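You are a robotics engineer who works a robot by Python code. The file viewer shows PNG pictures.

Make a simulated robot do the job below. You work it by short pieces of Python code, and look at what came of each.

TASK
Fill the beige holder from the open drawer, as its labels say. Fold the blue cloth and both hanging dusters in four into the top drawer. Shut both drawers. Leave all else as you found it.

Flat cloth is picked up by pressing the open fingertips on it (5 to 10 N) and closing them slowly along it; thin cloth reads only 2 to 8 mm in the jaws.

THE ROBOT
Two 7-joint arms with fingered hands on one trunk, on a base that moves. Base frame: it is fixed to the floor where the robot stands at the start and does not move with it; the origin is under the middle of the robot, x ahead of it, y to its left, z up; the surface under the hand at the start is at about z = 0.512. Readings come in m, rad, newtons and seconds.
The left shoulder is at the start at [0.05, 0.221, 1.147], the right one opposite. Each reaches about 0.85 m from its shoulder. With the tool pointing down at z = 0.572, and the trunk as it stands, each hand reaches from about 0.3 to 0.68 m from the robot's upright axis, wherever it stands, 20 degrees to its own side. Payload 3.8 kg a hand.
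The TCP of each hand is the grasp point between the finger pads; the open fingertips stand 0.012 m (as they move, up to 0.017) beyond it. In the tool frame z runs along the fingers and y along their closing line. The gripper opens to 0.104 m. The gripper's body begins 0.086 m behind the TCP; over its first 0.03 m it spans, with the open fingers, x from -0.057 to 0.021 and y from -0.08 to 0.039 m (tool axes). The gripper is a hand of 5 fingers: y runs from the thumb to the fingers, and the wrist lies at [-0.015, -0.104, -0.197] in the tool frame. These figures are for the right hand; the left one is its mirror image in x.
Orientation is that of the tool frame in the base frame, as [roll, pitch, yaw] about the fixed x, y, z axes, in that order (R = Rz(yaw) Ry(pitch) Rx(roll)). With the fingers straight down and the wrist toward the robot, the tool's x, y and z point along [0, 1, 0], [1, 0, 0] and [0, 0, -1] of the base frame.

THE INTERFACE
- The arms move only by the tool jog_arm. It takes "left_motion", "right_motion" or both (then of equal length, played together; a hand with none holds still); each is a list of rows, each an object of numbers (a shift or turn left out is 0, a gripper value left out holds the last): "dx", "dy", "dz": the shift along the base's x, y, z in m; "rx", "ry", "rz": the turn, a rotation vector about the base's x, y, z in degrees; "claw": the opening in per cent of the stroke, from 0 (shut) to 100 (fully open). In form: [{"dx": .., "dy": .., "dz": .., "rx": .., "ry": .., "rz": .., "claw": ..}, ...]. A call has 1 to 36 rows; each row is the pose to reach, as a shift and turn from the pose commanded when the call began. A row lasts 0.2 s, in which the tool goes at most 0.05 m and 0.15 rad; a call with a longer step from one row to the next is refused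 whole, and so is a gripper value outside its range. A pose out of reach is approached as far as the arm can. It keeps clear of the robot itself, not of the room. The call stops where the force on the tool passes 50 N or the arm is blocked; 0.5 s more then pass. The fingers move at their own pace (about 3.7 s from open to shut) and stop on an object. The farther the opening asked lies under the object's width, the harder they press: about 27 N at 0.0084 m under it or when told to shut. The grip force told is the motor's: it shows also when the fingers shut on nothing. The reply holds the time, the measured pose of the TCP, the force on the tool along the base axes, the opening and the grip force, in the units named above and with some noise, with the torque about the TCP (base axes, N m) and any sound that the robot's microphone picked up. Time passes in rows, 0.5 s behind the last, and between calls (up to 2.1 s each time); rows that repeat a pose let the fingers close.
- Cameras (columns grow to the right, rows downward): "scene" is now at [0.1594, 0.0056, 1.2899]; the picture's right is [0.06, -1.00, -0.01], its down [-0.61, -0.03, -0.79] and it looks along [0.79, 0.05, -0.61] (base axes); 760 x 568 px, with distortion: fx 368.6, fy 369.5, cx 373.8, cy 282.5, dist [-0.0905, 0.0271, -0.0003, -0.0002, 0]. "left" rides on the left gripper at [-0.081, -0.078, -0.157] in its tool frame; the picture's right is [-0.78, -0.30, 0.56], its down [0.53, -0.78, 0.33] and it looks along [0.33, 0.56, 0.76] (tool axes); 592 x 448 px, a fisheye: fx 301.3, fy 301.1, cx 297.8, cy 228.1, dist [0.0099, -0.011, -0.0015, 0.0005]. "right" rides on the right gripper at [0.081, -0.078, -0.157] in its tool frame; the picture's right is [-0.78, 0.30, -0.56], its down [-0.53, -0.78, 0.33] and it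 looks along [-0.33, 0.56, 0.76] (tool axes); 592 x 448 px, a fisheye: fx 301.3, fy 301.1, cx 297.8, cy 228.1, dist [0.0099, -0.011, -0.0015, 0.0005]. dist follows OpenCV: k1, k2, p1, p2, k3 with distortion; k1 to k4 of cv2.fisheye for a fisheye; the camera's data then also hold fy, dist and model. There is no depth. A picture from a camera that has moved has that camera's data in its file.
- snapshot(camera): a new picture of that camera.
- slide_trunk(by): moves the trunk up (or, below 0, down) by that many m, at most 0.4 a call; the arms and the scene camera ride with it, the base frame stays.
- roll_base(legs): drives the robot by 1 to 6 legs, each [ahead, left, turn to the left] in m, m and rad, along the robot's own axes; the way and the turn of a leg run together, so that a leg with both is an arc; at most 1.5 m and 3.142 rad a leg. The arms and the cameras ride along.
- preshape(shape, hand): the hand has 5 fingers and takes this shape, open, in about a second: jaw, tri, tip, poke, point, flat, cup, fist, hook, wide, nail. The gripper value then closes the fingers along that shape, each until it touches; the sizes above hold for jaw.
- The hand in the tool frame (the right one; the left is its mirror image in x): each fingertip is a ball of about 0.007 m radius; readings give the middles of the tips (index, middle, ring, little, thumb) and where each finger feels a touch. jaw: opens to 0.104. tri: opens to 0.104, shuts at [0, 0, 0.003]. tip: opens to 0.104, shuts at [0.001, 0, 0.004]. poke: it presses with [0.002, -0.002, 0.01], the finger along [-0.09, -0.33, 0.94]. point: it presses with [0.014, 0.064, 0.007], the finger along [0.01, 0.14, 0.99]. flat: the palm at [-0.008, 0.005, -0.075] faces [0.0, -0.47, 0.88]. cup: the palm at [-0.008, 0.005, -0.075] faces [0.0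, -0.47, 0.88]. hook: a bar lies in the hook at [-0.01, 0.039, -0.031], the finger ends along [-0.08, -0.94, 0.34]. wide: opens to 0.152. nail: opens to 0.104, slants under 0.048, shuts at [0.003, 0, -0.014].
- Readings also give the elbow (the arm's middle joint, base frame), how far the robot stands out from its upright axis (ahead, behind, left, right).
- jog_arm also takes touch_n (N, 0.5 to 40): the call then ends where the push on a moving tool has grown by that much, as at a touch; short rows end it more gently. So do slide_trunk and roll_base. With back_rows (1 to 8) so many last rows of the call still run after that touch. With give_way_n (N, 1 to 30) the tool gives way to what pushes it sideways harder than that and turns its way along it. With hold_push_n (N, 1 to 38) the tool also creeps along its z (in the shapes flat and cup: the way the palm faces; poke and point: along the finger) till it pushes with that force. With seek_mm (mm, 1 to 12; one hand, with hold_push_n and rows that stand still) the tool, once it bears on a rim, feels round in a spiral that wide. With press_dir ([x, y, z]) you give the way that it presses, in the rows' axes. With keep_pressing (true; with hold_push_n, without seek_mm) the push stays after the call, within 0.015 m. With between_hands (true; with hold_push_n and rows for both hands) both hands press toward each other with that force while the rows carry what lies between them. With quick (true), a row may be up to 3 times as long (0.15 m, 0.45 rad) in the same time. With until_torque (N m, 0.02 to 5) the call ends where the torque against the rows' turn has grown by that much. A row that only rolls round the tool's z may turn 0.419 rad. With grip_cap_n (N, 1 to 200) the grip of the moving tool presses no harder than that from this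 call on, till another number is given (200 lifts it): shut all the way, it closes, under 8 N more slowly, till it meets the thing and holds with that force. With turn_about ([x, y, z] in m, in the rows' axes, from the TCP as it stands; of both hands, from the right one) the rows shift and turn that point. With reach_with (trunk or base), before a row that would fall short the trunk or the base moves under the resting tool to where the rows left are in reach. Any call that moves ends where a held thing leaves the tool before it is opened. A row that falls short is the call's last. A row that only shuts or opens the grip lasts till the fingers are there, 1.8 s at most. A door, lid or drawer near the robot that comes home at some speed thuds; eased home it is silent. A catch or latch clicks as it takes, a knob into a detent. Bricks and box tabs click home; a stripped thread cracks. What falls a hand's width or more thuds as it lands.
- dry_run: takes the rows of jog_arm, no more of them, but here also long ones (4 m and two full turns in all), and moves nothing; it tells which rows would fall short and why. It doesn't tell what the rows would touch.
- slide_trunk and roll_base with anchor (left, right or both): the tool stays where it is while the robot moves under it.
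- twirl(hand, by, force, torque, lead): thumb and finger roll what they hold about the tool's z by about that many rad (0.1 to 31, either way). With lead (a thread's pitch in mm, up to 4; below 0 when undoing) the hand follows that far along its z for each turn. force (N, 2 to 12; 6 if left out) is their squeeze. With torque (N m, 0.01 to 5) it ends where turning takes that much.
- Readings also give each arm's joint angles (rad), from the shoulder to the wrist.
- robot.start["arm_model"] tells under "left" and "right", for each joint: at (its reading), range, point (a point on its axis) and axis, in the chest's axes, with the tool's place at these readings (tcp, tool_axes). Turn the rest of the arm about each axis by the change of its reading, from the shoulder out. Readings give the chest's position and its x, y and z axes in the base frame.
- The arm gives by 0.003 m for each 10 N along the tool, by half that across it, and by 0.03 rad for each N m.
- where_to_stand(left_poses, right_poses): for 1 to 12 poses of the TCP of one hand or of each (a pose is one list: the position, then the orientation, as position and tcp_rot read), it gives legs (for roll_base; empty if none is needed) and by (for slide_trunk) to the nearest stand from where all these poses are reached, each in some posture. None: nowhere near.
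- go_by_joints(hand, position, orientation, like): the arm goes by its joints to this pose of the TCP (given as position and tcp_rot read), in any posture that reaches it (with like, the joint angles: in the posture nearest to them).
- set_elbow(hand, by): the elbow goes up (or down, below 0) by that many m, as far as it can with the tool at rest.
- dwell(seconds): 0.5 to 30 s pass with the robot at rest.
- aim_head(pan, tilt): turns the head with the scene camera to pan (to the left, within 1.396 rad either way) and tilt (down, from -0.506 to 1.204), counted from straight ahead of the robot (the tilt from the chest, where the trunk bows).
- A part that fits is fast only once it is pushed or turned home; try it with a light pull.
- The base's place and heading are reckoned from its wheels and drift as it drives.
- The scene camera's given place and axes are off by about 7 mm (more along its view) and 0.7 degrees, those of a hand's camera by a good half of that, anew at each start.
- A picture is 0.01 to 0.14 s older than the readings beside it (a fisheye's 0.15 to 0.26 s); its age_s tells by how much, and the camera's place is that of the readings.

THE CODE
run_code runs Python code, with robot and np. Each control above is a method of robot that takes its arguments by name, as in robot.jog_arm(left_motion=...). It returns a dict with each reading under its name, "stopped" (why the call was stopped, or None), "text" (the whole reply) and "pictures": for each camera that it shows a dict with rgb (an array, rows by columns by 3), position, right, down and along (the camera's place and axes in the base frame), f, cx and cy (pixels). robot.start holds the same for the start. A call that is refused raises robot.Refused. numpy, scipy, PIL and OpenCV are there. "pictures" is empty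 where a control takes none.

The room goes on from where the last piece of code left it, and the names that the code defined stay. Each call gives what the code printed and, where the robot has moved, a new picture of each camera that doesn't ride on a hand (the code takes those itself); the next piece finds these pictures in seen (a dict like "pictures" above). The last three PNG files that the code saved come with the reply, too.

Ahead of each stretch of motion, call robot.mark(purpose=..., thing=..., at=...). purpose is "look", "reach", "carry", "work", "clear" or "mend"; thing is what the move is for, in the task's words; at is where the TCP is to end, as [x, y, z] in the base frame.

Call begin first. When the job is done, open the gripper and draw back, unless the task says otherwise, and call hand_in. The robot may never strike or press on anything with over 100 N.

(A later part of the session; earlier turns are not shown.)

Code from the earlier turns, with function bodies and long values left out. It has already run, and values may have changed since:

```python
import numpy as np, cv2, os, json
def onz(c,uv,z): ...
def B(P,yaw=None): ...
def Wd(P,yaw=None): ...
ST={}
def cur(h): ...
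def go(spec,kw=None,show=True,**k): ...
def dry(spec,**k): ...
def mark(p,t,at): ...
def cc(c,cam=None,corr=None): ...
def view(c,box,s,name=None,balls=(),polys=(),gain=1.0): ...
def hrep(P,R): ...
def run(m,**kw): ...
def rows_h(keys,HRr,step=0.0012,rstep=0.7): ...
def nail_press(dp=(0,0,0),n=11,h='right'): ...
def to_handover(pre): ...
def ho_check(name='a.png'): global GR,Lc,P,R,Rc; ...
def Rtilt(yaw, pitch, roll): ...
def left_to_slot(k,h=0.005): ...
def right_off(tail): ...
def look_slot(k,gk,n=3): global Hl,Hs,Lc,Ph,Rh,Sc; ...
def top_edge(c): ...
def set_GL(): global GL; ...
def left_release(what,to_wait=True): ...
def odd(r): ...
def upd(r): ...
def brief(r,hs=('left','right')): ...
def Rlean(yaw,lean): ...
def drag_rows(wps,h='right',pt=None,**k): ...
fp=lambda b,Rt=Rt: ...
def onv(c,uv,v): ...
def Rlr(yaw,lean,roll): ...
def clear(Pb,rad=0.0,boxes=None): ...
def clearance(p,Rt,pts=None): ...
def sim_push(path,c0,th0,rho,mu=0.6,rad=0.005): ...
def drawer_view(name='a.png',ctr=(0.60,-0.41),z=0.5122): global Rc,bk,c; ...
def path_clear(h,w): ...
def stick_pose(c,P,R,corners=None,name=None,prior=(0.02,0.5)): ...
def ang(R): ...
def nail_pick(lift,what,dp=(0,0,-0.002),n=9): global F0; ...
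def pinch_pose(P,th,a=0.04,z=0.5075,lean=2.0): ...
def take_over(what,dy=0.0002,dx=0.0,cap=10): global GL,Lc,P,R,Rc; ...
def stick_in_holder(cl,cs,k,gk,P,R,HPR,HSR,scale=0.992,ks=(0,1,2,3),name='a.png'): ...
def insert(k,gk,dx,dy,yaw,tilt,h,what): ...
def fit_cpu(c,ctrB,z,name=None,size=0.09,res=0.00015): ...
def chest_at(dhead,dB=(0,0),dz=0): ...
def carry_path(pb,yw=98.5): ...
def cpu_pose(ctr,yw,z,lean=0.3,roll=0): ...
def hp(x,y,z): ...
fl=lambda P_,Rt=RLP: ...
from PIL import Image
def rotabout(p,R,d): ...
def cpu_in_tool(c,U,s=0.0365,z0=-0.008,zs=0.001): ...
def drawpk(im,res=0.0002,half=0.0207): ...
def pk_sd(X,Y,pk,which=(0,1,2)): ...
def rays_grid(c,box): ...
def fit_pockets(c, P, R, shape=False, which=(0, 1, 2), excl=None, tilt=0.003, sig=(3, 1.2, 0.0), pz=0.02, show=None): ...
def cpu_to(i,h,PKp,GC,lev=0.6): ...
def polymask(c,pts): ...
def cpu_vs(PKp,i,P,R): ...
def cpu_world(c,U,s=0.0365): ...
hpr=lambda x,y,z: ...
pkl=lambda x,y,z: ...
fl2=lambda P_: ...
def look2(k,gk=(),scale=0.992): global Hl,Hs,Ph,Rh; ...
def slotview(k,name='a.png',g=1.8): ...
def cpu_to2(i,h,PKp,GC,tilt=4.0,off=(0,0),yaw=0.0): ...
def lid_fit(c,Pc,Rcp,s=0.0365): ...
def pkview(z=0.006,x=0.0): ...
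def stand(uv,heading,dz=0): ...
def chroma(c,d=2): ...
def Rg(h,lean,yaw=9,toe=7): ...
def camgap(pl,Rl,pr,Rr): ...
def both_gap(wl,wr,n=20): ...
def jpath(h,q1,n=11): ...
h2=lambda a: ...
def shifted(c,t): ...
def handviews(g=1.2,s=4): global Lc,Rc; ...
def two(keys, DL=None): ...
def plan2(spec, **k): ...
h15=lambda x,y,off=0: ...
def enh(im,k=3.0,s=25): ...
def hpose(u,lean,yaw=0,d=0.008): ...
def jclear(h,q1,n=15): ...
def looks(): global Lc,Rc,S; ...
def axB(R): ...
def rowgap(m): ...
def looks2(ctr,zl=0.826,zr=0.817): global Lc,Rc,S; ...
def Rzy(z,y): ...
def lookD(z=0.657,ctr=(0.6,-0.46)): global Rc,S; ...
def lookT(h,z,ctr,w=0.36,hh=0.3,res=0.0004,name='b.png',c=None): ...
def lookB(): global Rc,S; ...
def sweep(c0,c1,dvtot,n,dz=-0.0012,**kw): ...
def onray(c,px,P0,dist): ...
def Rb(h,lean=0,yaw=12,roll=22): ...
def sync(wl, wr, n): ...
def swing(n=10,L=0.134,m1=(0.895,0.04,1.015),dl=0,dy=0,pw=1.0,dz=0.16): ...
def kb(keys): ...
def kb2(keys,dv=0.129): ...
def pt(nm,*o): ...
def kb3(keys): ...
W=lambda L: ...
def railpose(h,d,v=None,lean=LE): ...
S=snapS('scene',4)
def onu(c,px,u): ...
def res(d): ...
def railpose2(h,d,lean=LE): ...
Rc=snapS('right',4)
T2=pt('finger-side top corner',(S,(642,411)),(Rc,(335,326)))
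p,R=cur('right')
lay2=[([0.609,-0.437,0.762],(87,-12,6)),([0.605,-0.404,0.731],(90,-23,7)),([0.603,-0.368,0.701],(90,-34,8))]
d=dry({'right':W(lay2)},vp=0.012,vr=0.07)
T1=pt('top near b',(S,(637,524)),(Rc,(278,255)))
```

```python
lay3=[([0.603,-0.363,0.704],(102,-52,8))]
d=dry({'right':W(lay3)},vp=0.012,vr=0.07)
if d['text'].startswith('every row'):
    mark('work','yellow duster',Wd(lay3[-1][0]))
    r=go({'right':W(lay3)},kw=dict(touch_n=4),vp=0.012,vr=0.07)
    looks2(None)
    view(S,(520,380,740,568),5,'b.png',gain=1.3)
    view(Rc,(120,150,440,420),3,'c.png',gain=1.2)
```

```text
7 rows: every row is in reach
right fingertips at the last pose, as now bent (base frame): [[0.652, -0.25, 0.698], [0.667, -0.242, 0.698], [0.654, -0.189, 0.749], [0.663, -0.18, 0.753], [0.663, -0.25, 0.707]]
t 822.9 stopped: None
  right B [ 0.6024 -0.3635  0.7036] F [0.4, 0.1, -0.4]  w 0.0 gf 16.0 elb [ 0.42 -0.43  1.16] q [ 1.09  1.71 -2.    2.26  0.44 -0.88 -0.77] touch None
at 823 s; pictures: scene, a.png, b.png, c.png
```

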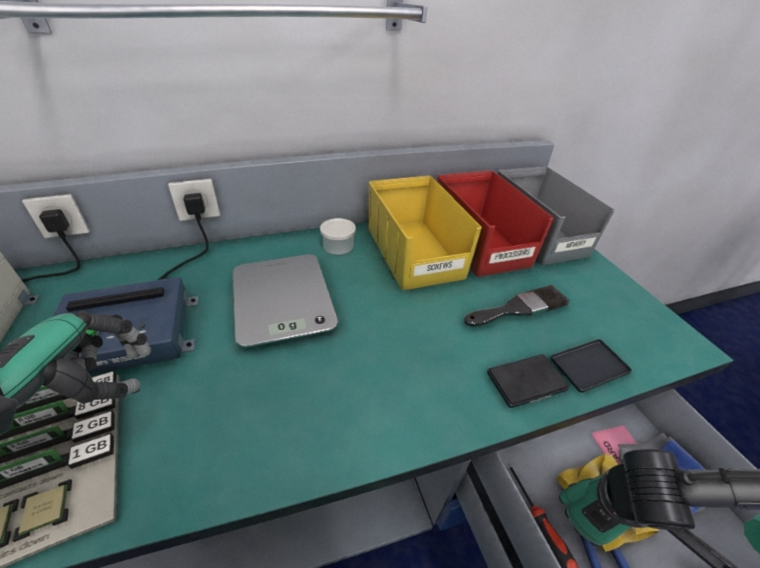

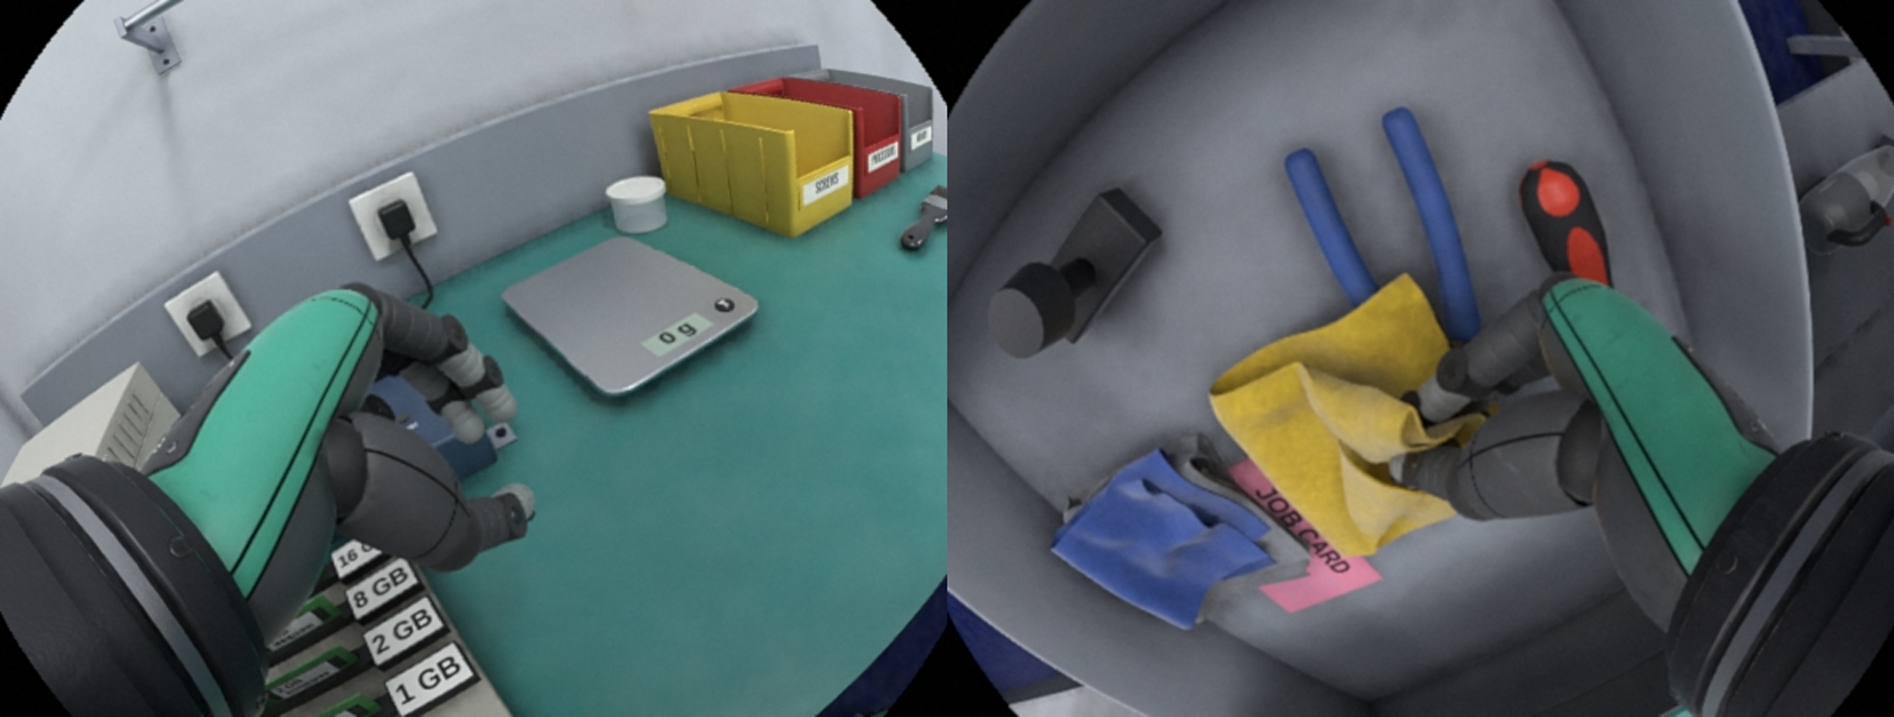

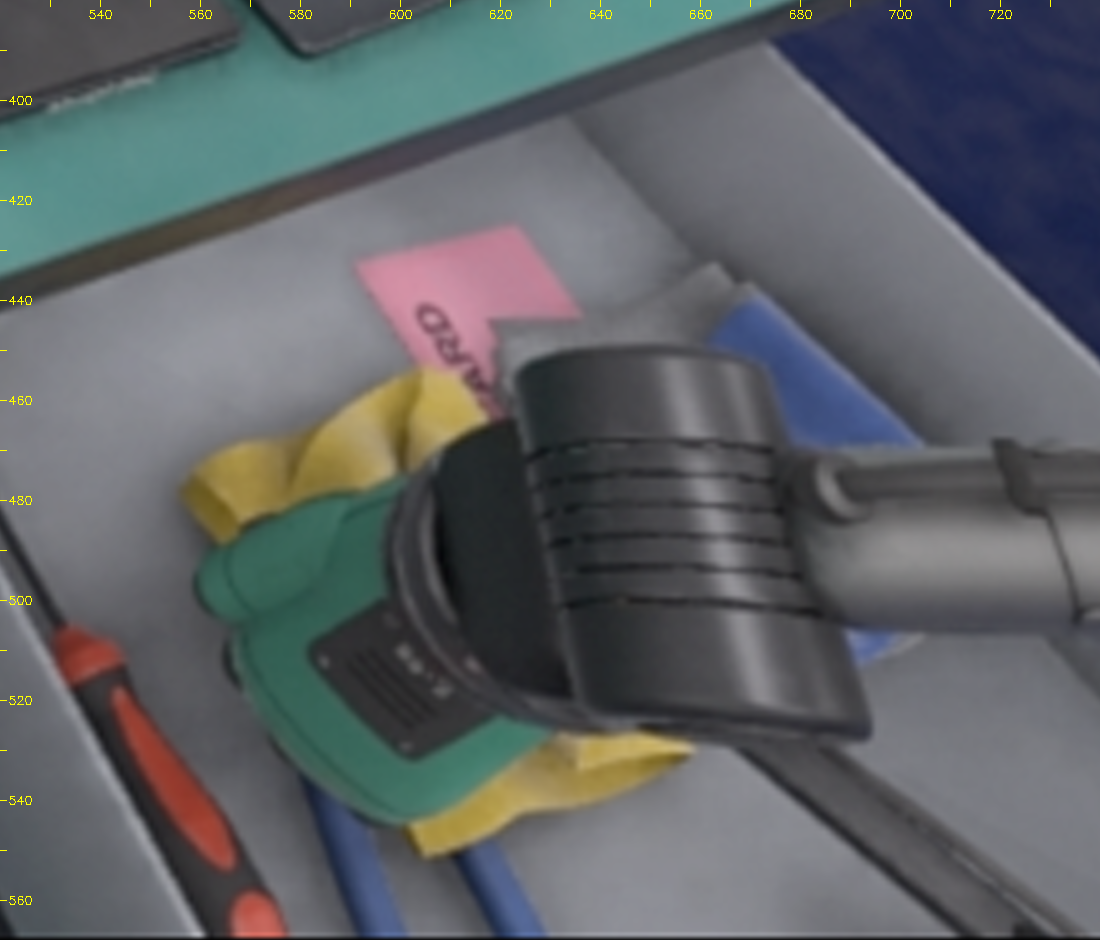

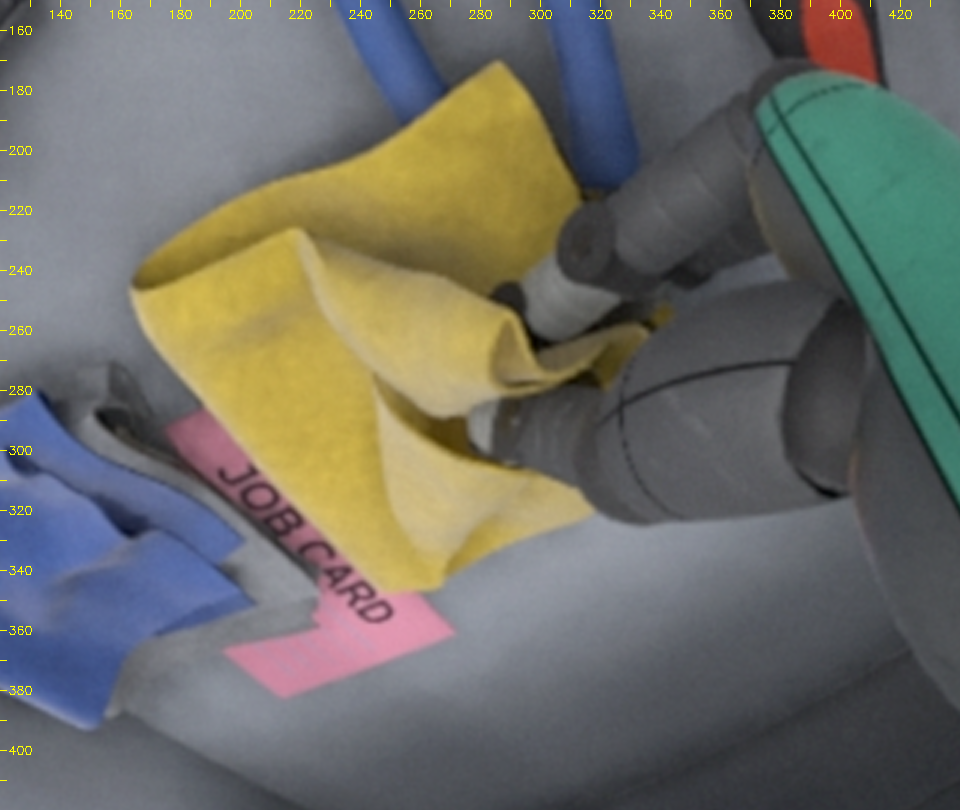

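```python
mark('clear','yellow duster',Wd([0.62,-0.33,0.80]))
r=run({'right_motion':[{'claw':20}]})
looks2(None)
view(S,(520,380,740,568),5,'b.png',gain=1.3)
view(Rc,(150,160,390,380),4,'c.png',gain=1.3)
```

```text
t 824.3 stopped: None
  right B [ 0.6025 -0.3634  0.7036] F [0.2, 0.0, -0.6] [0.29, 0.0, -0.44] w 0.0197 gf 0.1 elb [ 0.41 -0.43  1.16] q [ 1.09  1.71 -2.    2.26  0.44 -0.88 -0.77] touch None
at 824 s; pictures: scene, a.png, b.png, c.png
```

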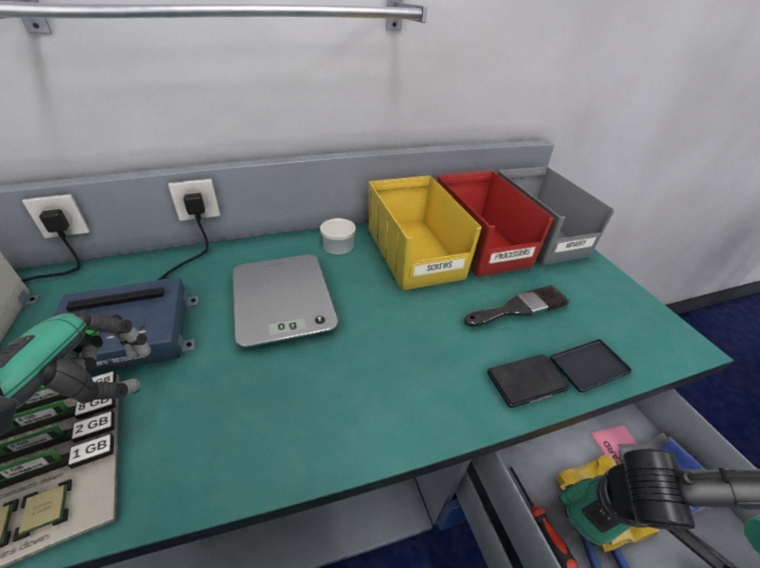

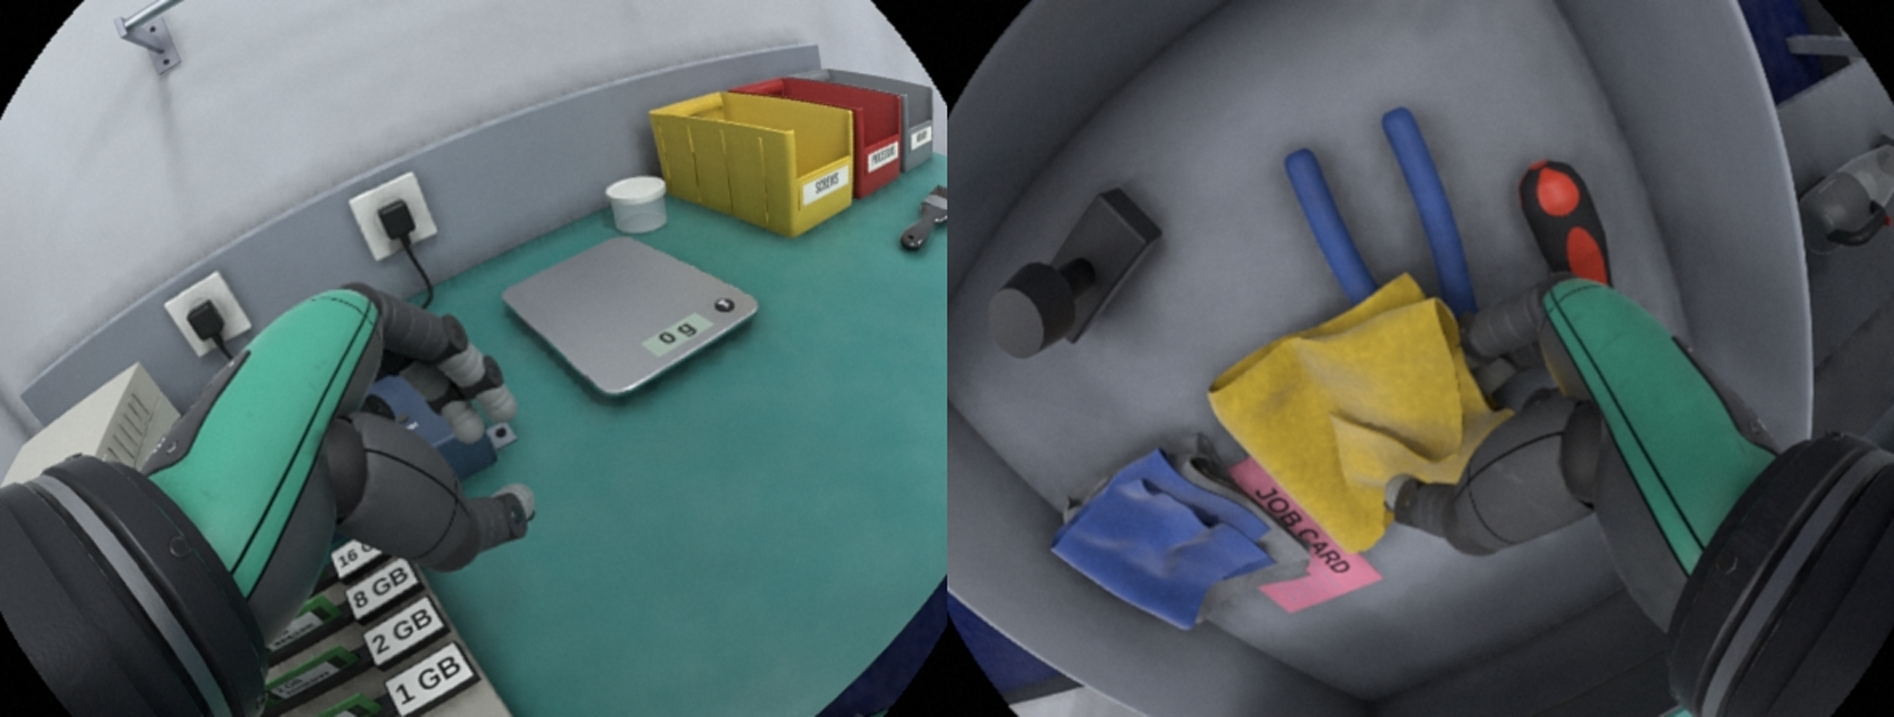

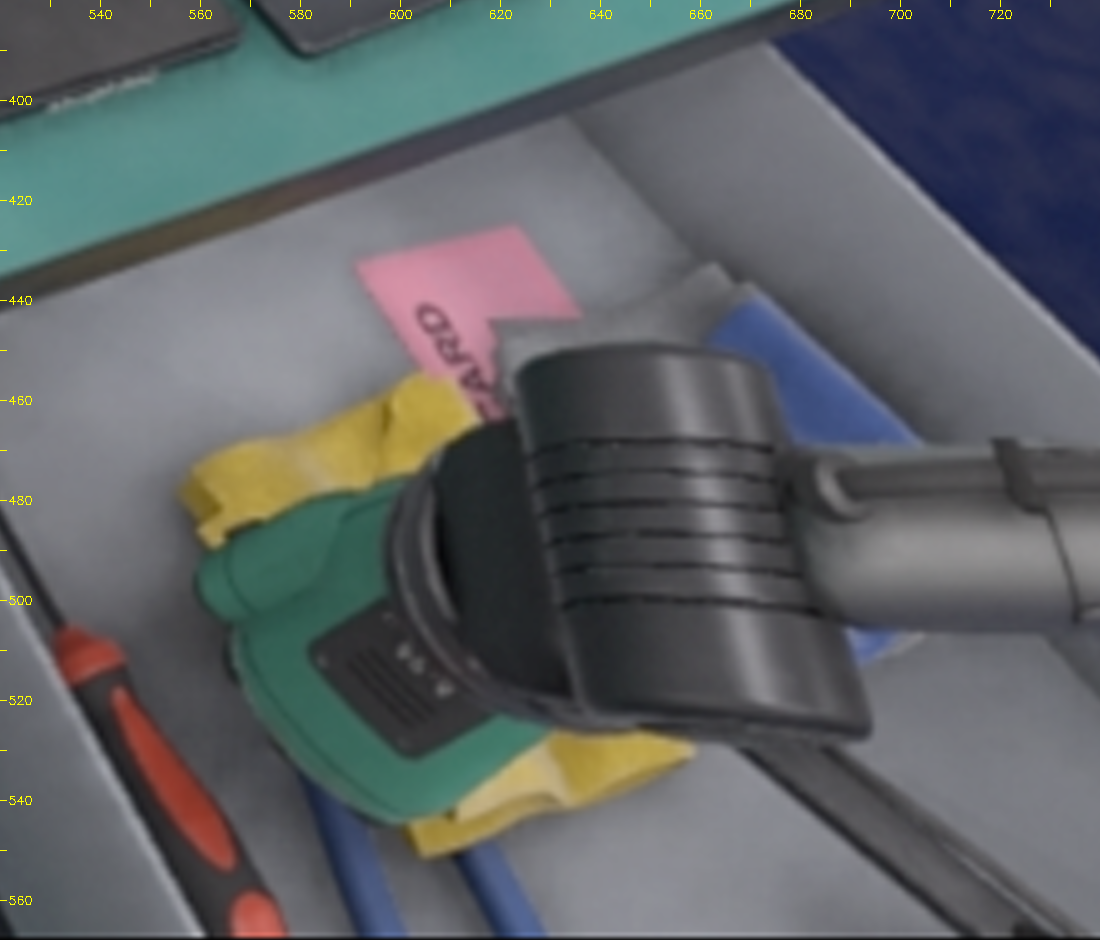

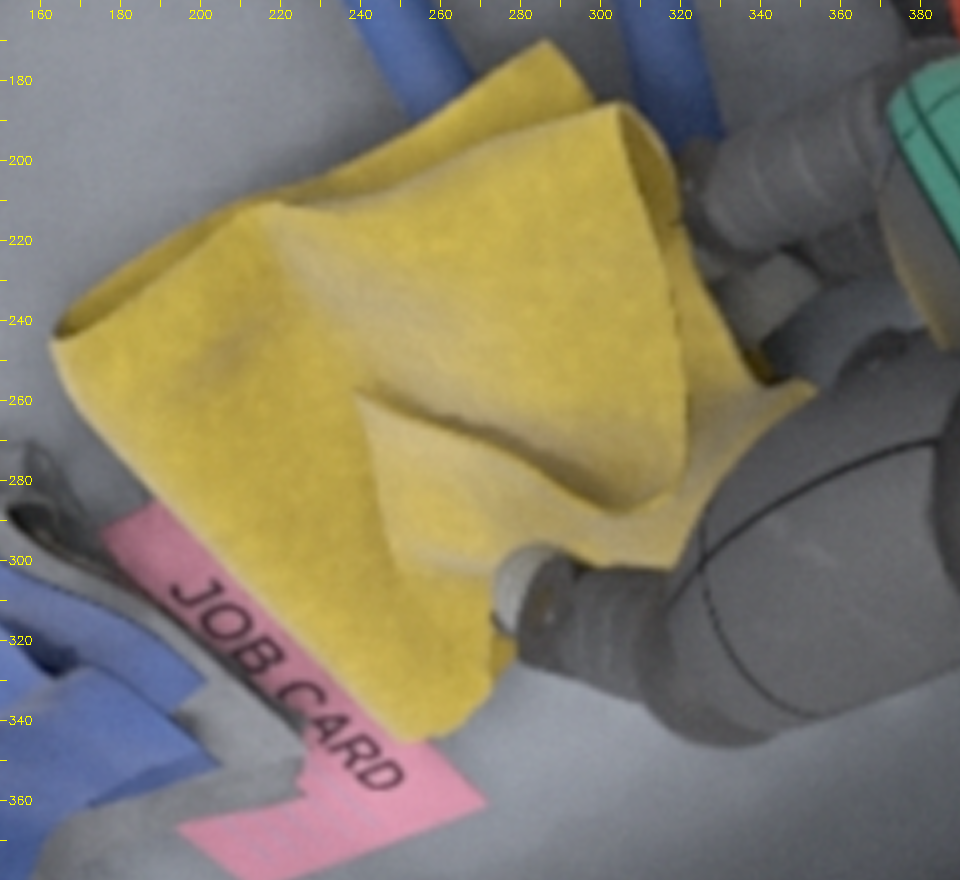

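```python
out=[([0.603,-0.337,0.711],(102,-46,8)),([0.603,-0.320,0.733],(98,-31,8)),([0.600,-0.335,0.765],(92,-15,10))]
d=dry({'right':W(out)},vp=0.014,vr=0.08)
if d['text'].startswith('every row'):
    mark('clear','yellow duster',Wd(out[-1][0]))
    r=go({'right':W(out)},kw=dict(touch_n=4),vp=0.014,vr=0.08)
    looks2(None)
    view(S,(520,380,740,568),5,'b.png',gain=1.3)
    view(Rc,(130,180,390,420),4,'c.png',gain=1.3)
```

```text
11 rows: every row is in reach
right fingertips at the last pose, as now bent (base frame): [[0.641, -0.203, 0.755], [0.658, -0.197, 0.758], [0.665, -0.204, 0.823], [0.674, -0.2, 0.832], [0.657, -0.234, 0.767]]
t 828.9 stopped: None
  right B [ 0.5994 -0.3346  0.7647] F [-0.6, 0.4, 0.4]  w 0.0197 gf 0.0 elb [ 0.33 -0.41  1.2 ] q [ 1.23  2.05 -1.86  2.18  1.85 -0.74 -1.86] touch None
at 829 s; pictures: scene, a.png, b.png, c.png
```

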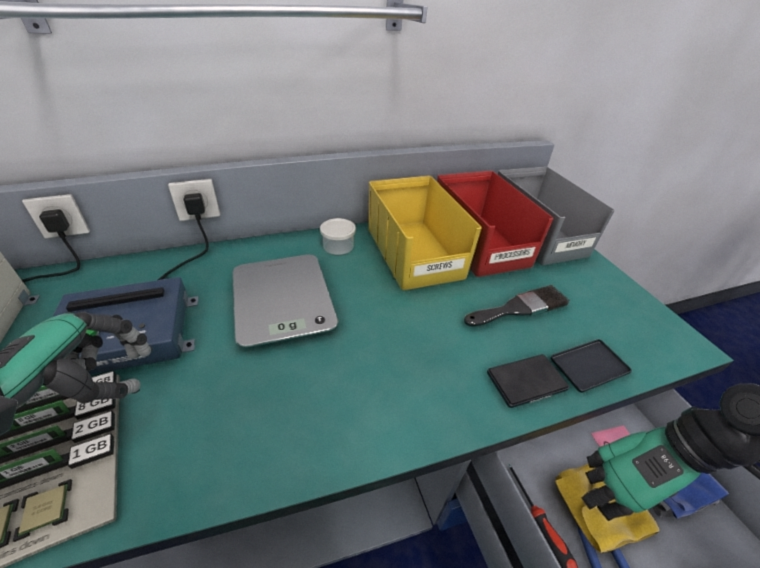

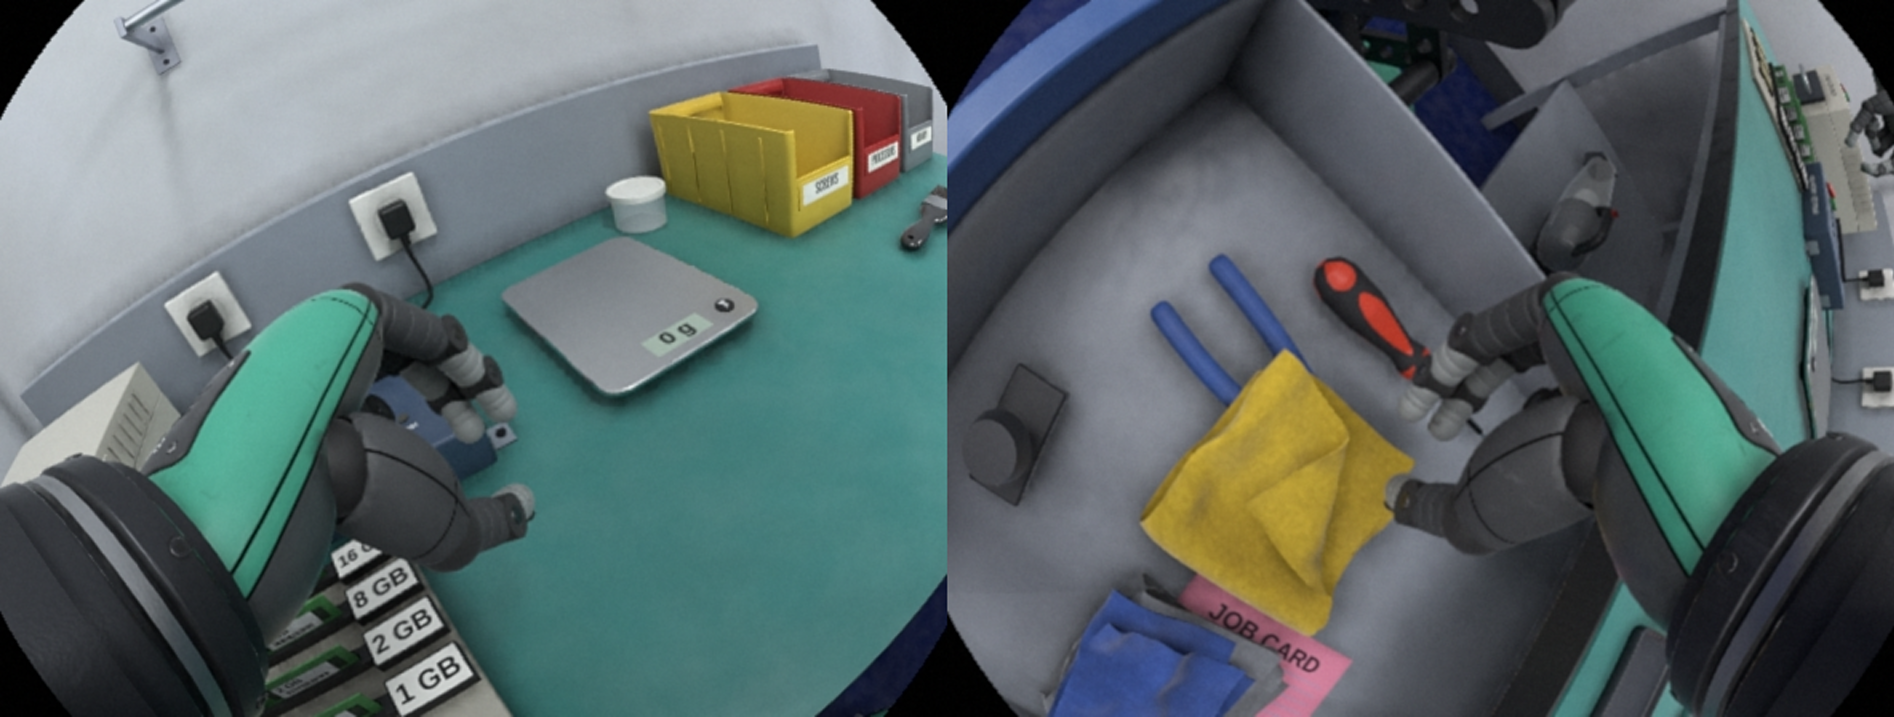

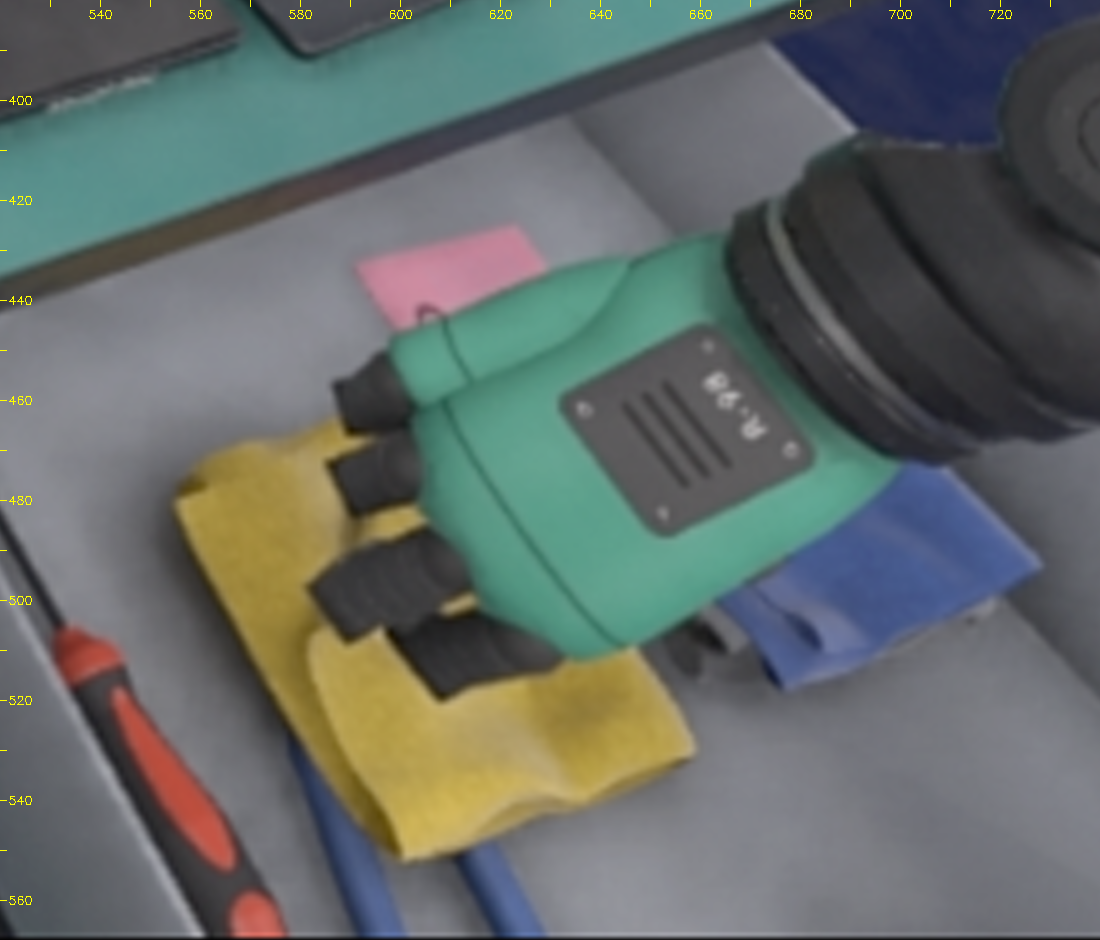

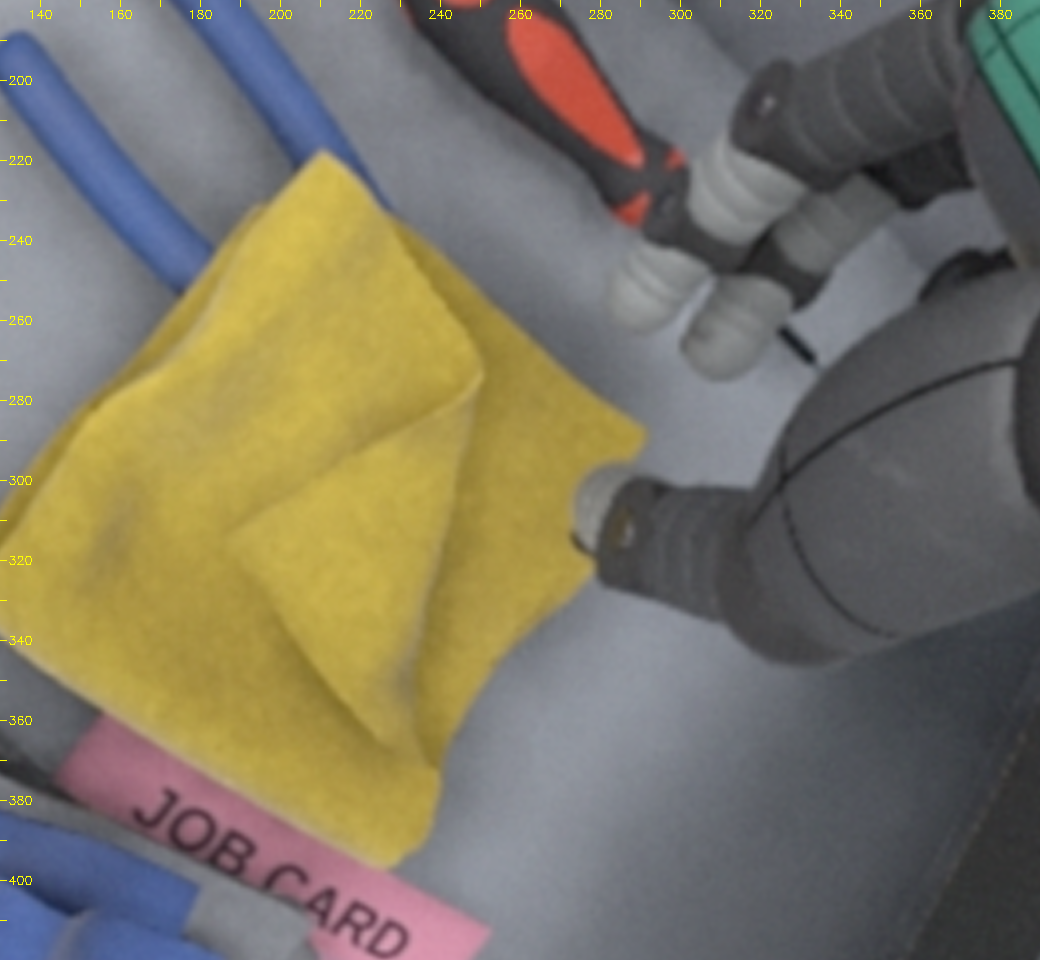

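```python
Ra=Rc; Sa=S
c_=lookT('right',0.678,(0.61,-0.39),w=0.22,hh=0.2,res=0.00022,name='a.png',c=Ra)
im=np.asarray(Image.open('a.png')).astype(float); g=im[...,0]*0.5+im[...,1]*0.5
g=np.clip((g-95)/(175-95),0,1)*255; Image.fromarray(g.astype(np.uint8)).save('b.png')
E0=pt('ear fold, left end',(S,(582,509)),(Rc,(251,273)))
A1=pt('near left corner',(S,(600,552)),(Rc,(211,218)))
A2=pt('far left corner',(S,(555,480)),(Rc,(292,288)))
F1=pt('near right corner',(S,(659,530)),(Rc,(121,326)))
print('cam',B(cc(Rc)['position']))
for z in (0.668,0.675,0.682,0.69): print(z,'tip',B(onz(Rc,(187,315),z)),'ear right end',B(onz(Rc,(228,367),z)),'far right',B(onz(Rc,(227,397),z)))
```

```text
ear fold, left end [ 0.6111 -0.3308  0.6815] [0.0011, 0.0011]
near left corner [ 0.553  -0.3156  0.6839] [0.0022, 0.0022]
far left corner [ 0.6622 -0.3181  0.6771] [0.0029, 0.0029]
near right corner [ 0.5452 -0.4322  0.6742] [0.0045, 0.0045]
cam [ 0.4953 -0.3786  0.921 ]
0.668 tip [ 0.5858 -0.3929  0.668 ] ear right end [ 0.6484 -0.4166  0.668 ] far right [ 0.6653 -0.4453  0.668 ]
0.675 tip [ 0.5833 -0.3925  0.675 ] ear right end [ 0.6441 -0.4155  0.675 ] far right [ 0.6606 -0.4434  0.675 ]
0.682 tip [ 0.5808 -0.392   0.682 ] ear right end [ 0.6399 -0.4144  0.682 ] far right [ 0.6559 -0.4415  0.682 ]
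0.69 tip [ 0.5779 -0.3915  0.69  ] ear right end [ 0.635  -0.4131  0.69  ] far right [ 0.6505 -0.4393  0.69  ]
at 829 s; pictures: a.png, b.png
```

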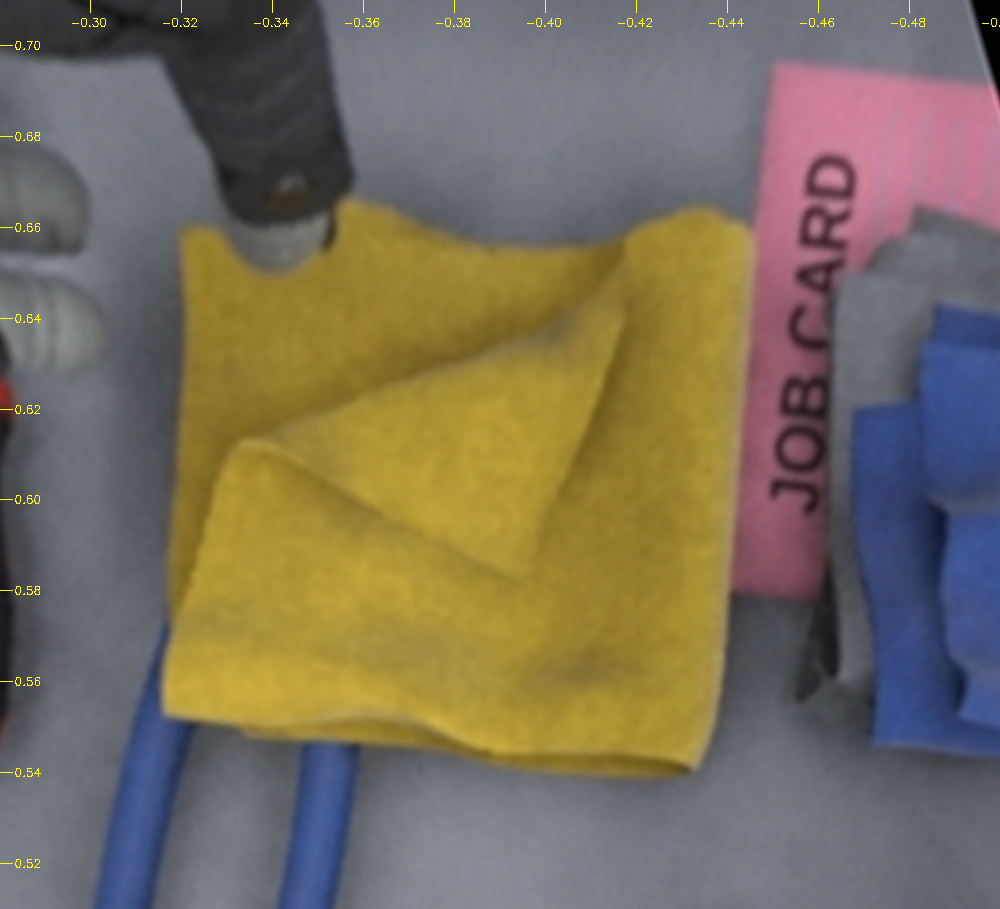

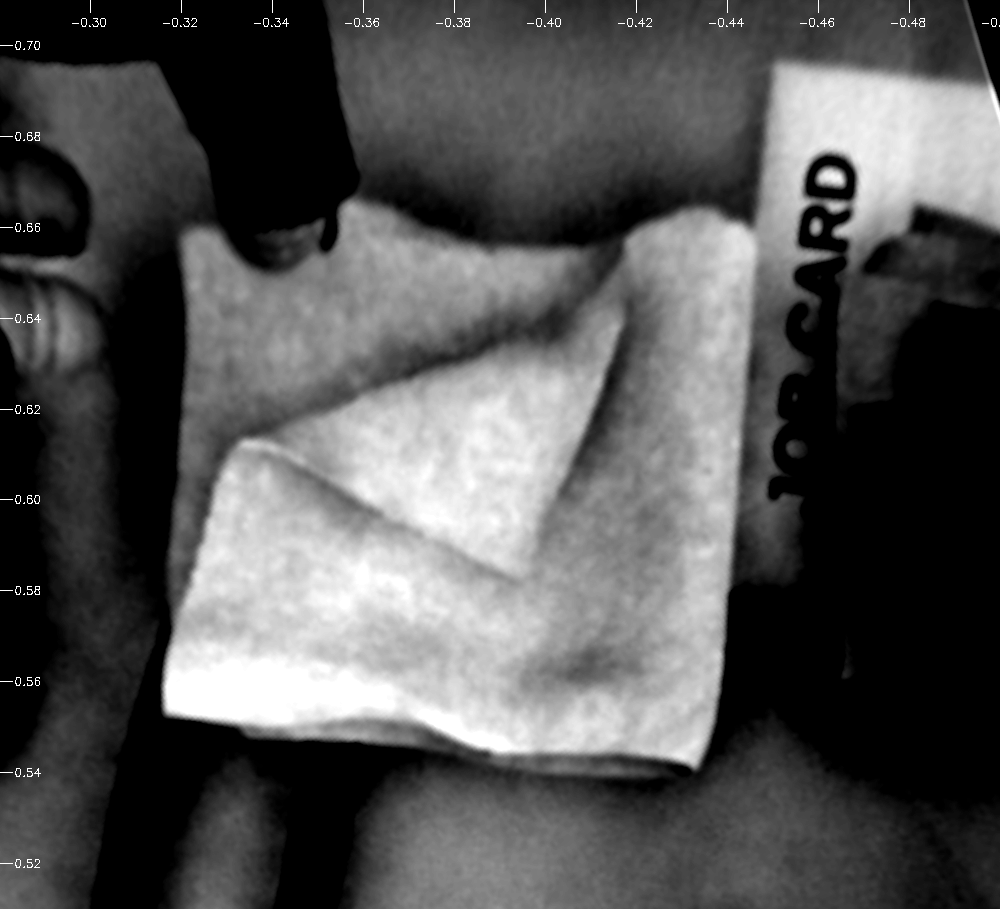

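```python
print(ST['right_grip_width'],ST['right_fingertips']); print(ST['left_grip_width'],ST['left_fingertips'])
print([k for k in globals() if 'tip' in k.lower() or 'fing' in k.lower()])
for yaw in (10,15,22,30):
    dv=np.array([np.cos(np.radians(yaw)),np.sin(np.radians(yaw))])
    t0=np.array([0.583,-0.394])
    w=[([0.595,-0.36,0.76],((yaw+92)/2,-6,4)),([*t0,0.72],(yaw,0,0)),([*t0,0.68],(yaw,0,0)),([*(t0+0.043*dv),0.68],(yaw,0,0))]
    print(yaw,end=' '); d=dry({'right':W(w)})
```

```text
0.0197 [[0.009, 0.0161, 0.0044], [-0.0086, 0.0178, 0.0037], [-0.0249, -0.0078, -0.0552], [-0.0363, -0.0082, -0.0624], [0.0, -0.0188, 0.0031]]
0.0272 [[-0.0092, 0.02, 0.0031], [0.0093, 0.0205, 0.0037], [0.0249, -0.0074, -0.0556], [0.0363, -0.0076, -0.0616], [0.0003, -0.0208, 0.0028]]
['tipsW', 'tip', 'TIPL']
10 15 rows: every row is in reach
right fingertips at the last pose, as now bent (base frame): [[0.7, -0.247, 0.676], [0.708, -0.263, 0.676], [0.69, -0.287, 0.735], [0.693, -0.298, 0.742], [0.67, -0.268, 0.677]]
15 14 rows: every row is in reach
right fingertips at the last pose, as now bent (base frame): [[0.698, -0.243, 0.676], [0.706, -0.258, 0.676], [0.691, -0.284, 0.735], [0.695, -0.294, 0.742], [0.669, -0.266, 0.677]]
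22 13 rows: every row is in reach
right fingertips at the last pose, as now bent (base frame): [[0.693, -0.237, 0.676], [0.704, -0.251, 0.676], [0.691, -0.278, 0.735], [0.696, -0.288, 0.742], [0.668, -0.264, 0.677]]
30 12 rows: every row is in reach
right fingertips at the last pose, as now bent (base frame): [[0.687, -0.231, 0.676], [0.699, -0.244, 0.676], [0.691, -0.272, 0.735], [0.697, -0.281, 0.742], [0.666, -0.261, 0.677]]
at 829 s; pictures: scene
```

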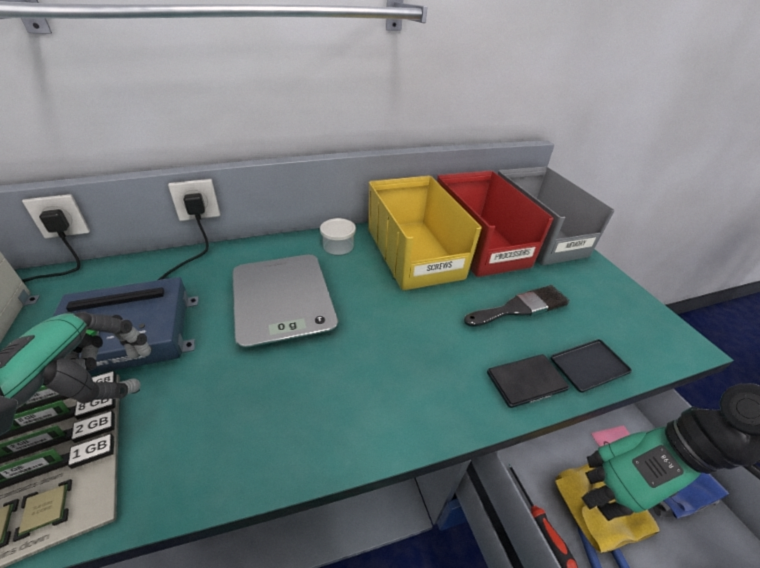

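```python
YW=19
hv=[([0.594,-0.365,0.755],(52,-6,4)),([0.585,-0.393,0.705],(YW,0,0))]
d=dry({'right':W(hv)},vp=0.02,vr=0.13)
if d['text'].startswith('every row'):
    mark('mend','yellow duster (flipped corner)',Wd([0.585,-0.393,0.68]))
    r=go({'right':W(hv)},vp=0.02,vr=0.13)
    looks2(None)
    view(S,(520,380,740,568),5,'b.png',gain=1.3)
    view(Rc,(170,190,390,400),4,'c.png',gain=1.3)
```

```text
12 rows: every row is in reach
right fingertips at the last pose, as now bent (base frame): [[0.66, -0.259, 0.701], [0.669, -0.274, 0.701], [0.656, -0.301, 0.76], [0.66, -0.311, 0.767], [0.633, -0.285, 0.702]]
t 832.2 stopped: None
  right B [ 0.5853 -0.3931  0.7054] F [0.2, 1.2, 1.3]  w 0.0197 gf 0.1 elb [ 0.29 -0.39  1.16] q [ 1.55  2.15 -2.34  1.92  2.46 -0.29 -1.55] touch None
at 832 s; pictures: scene, a.png, b.png, c.png
```

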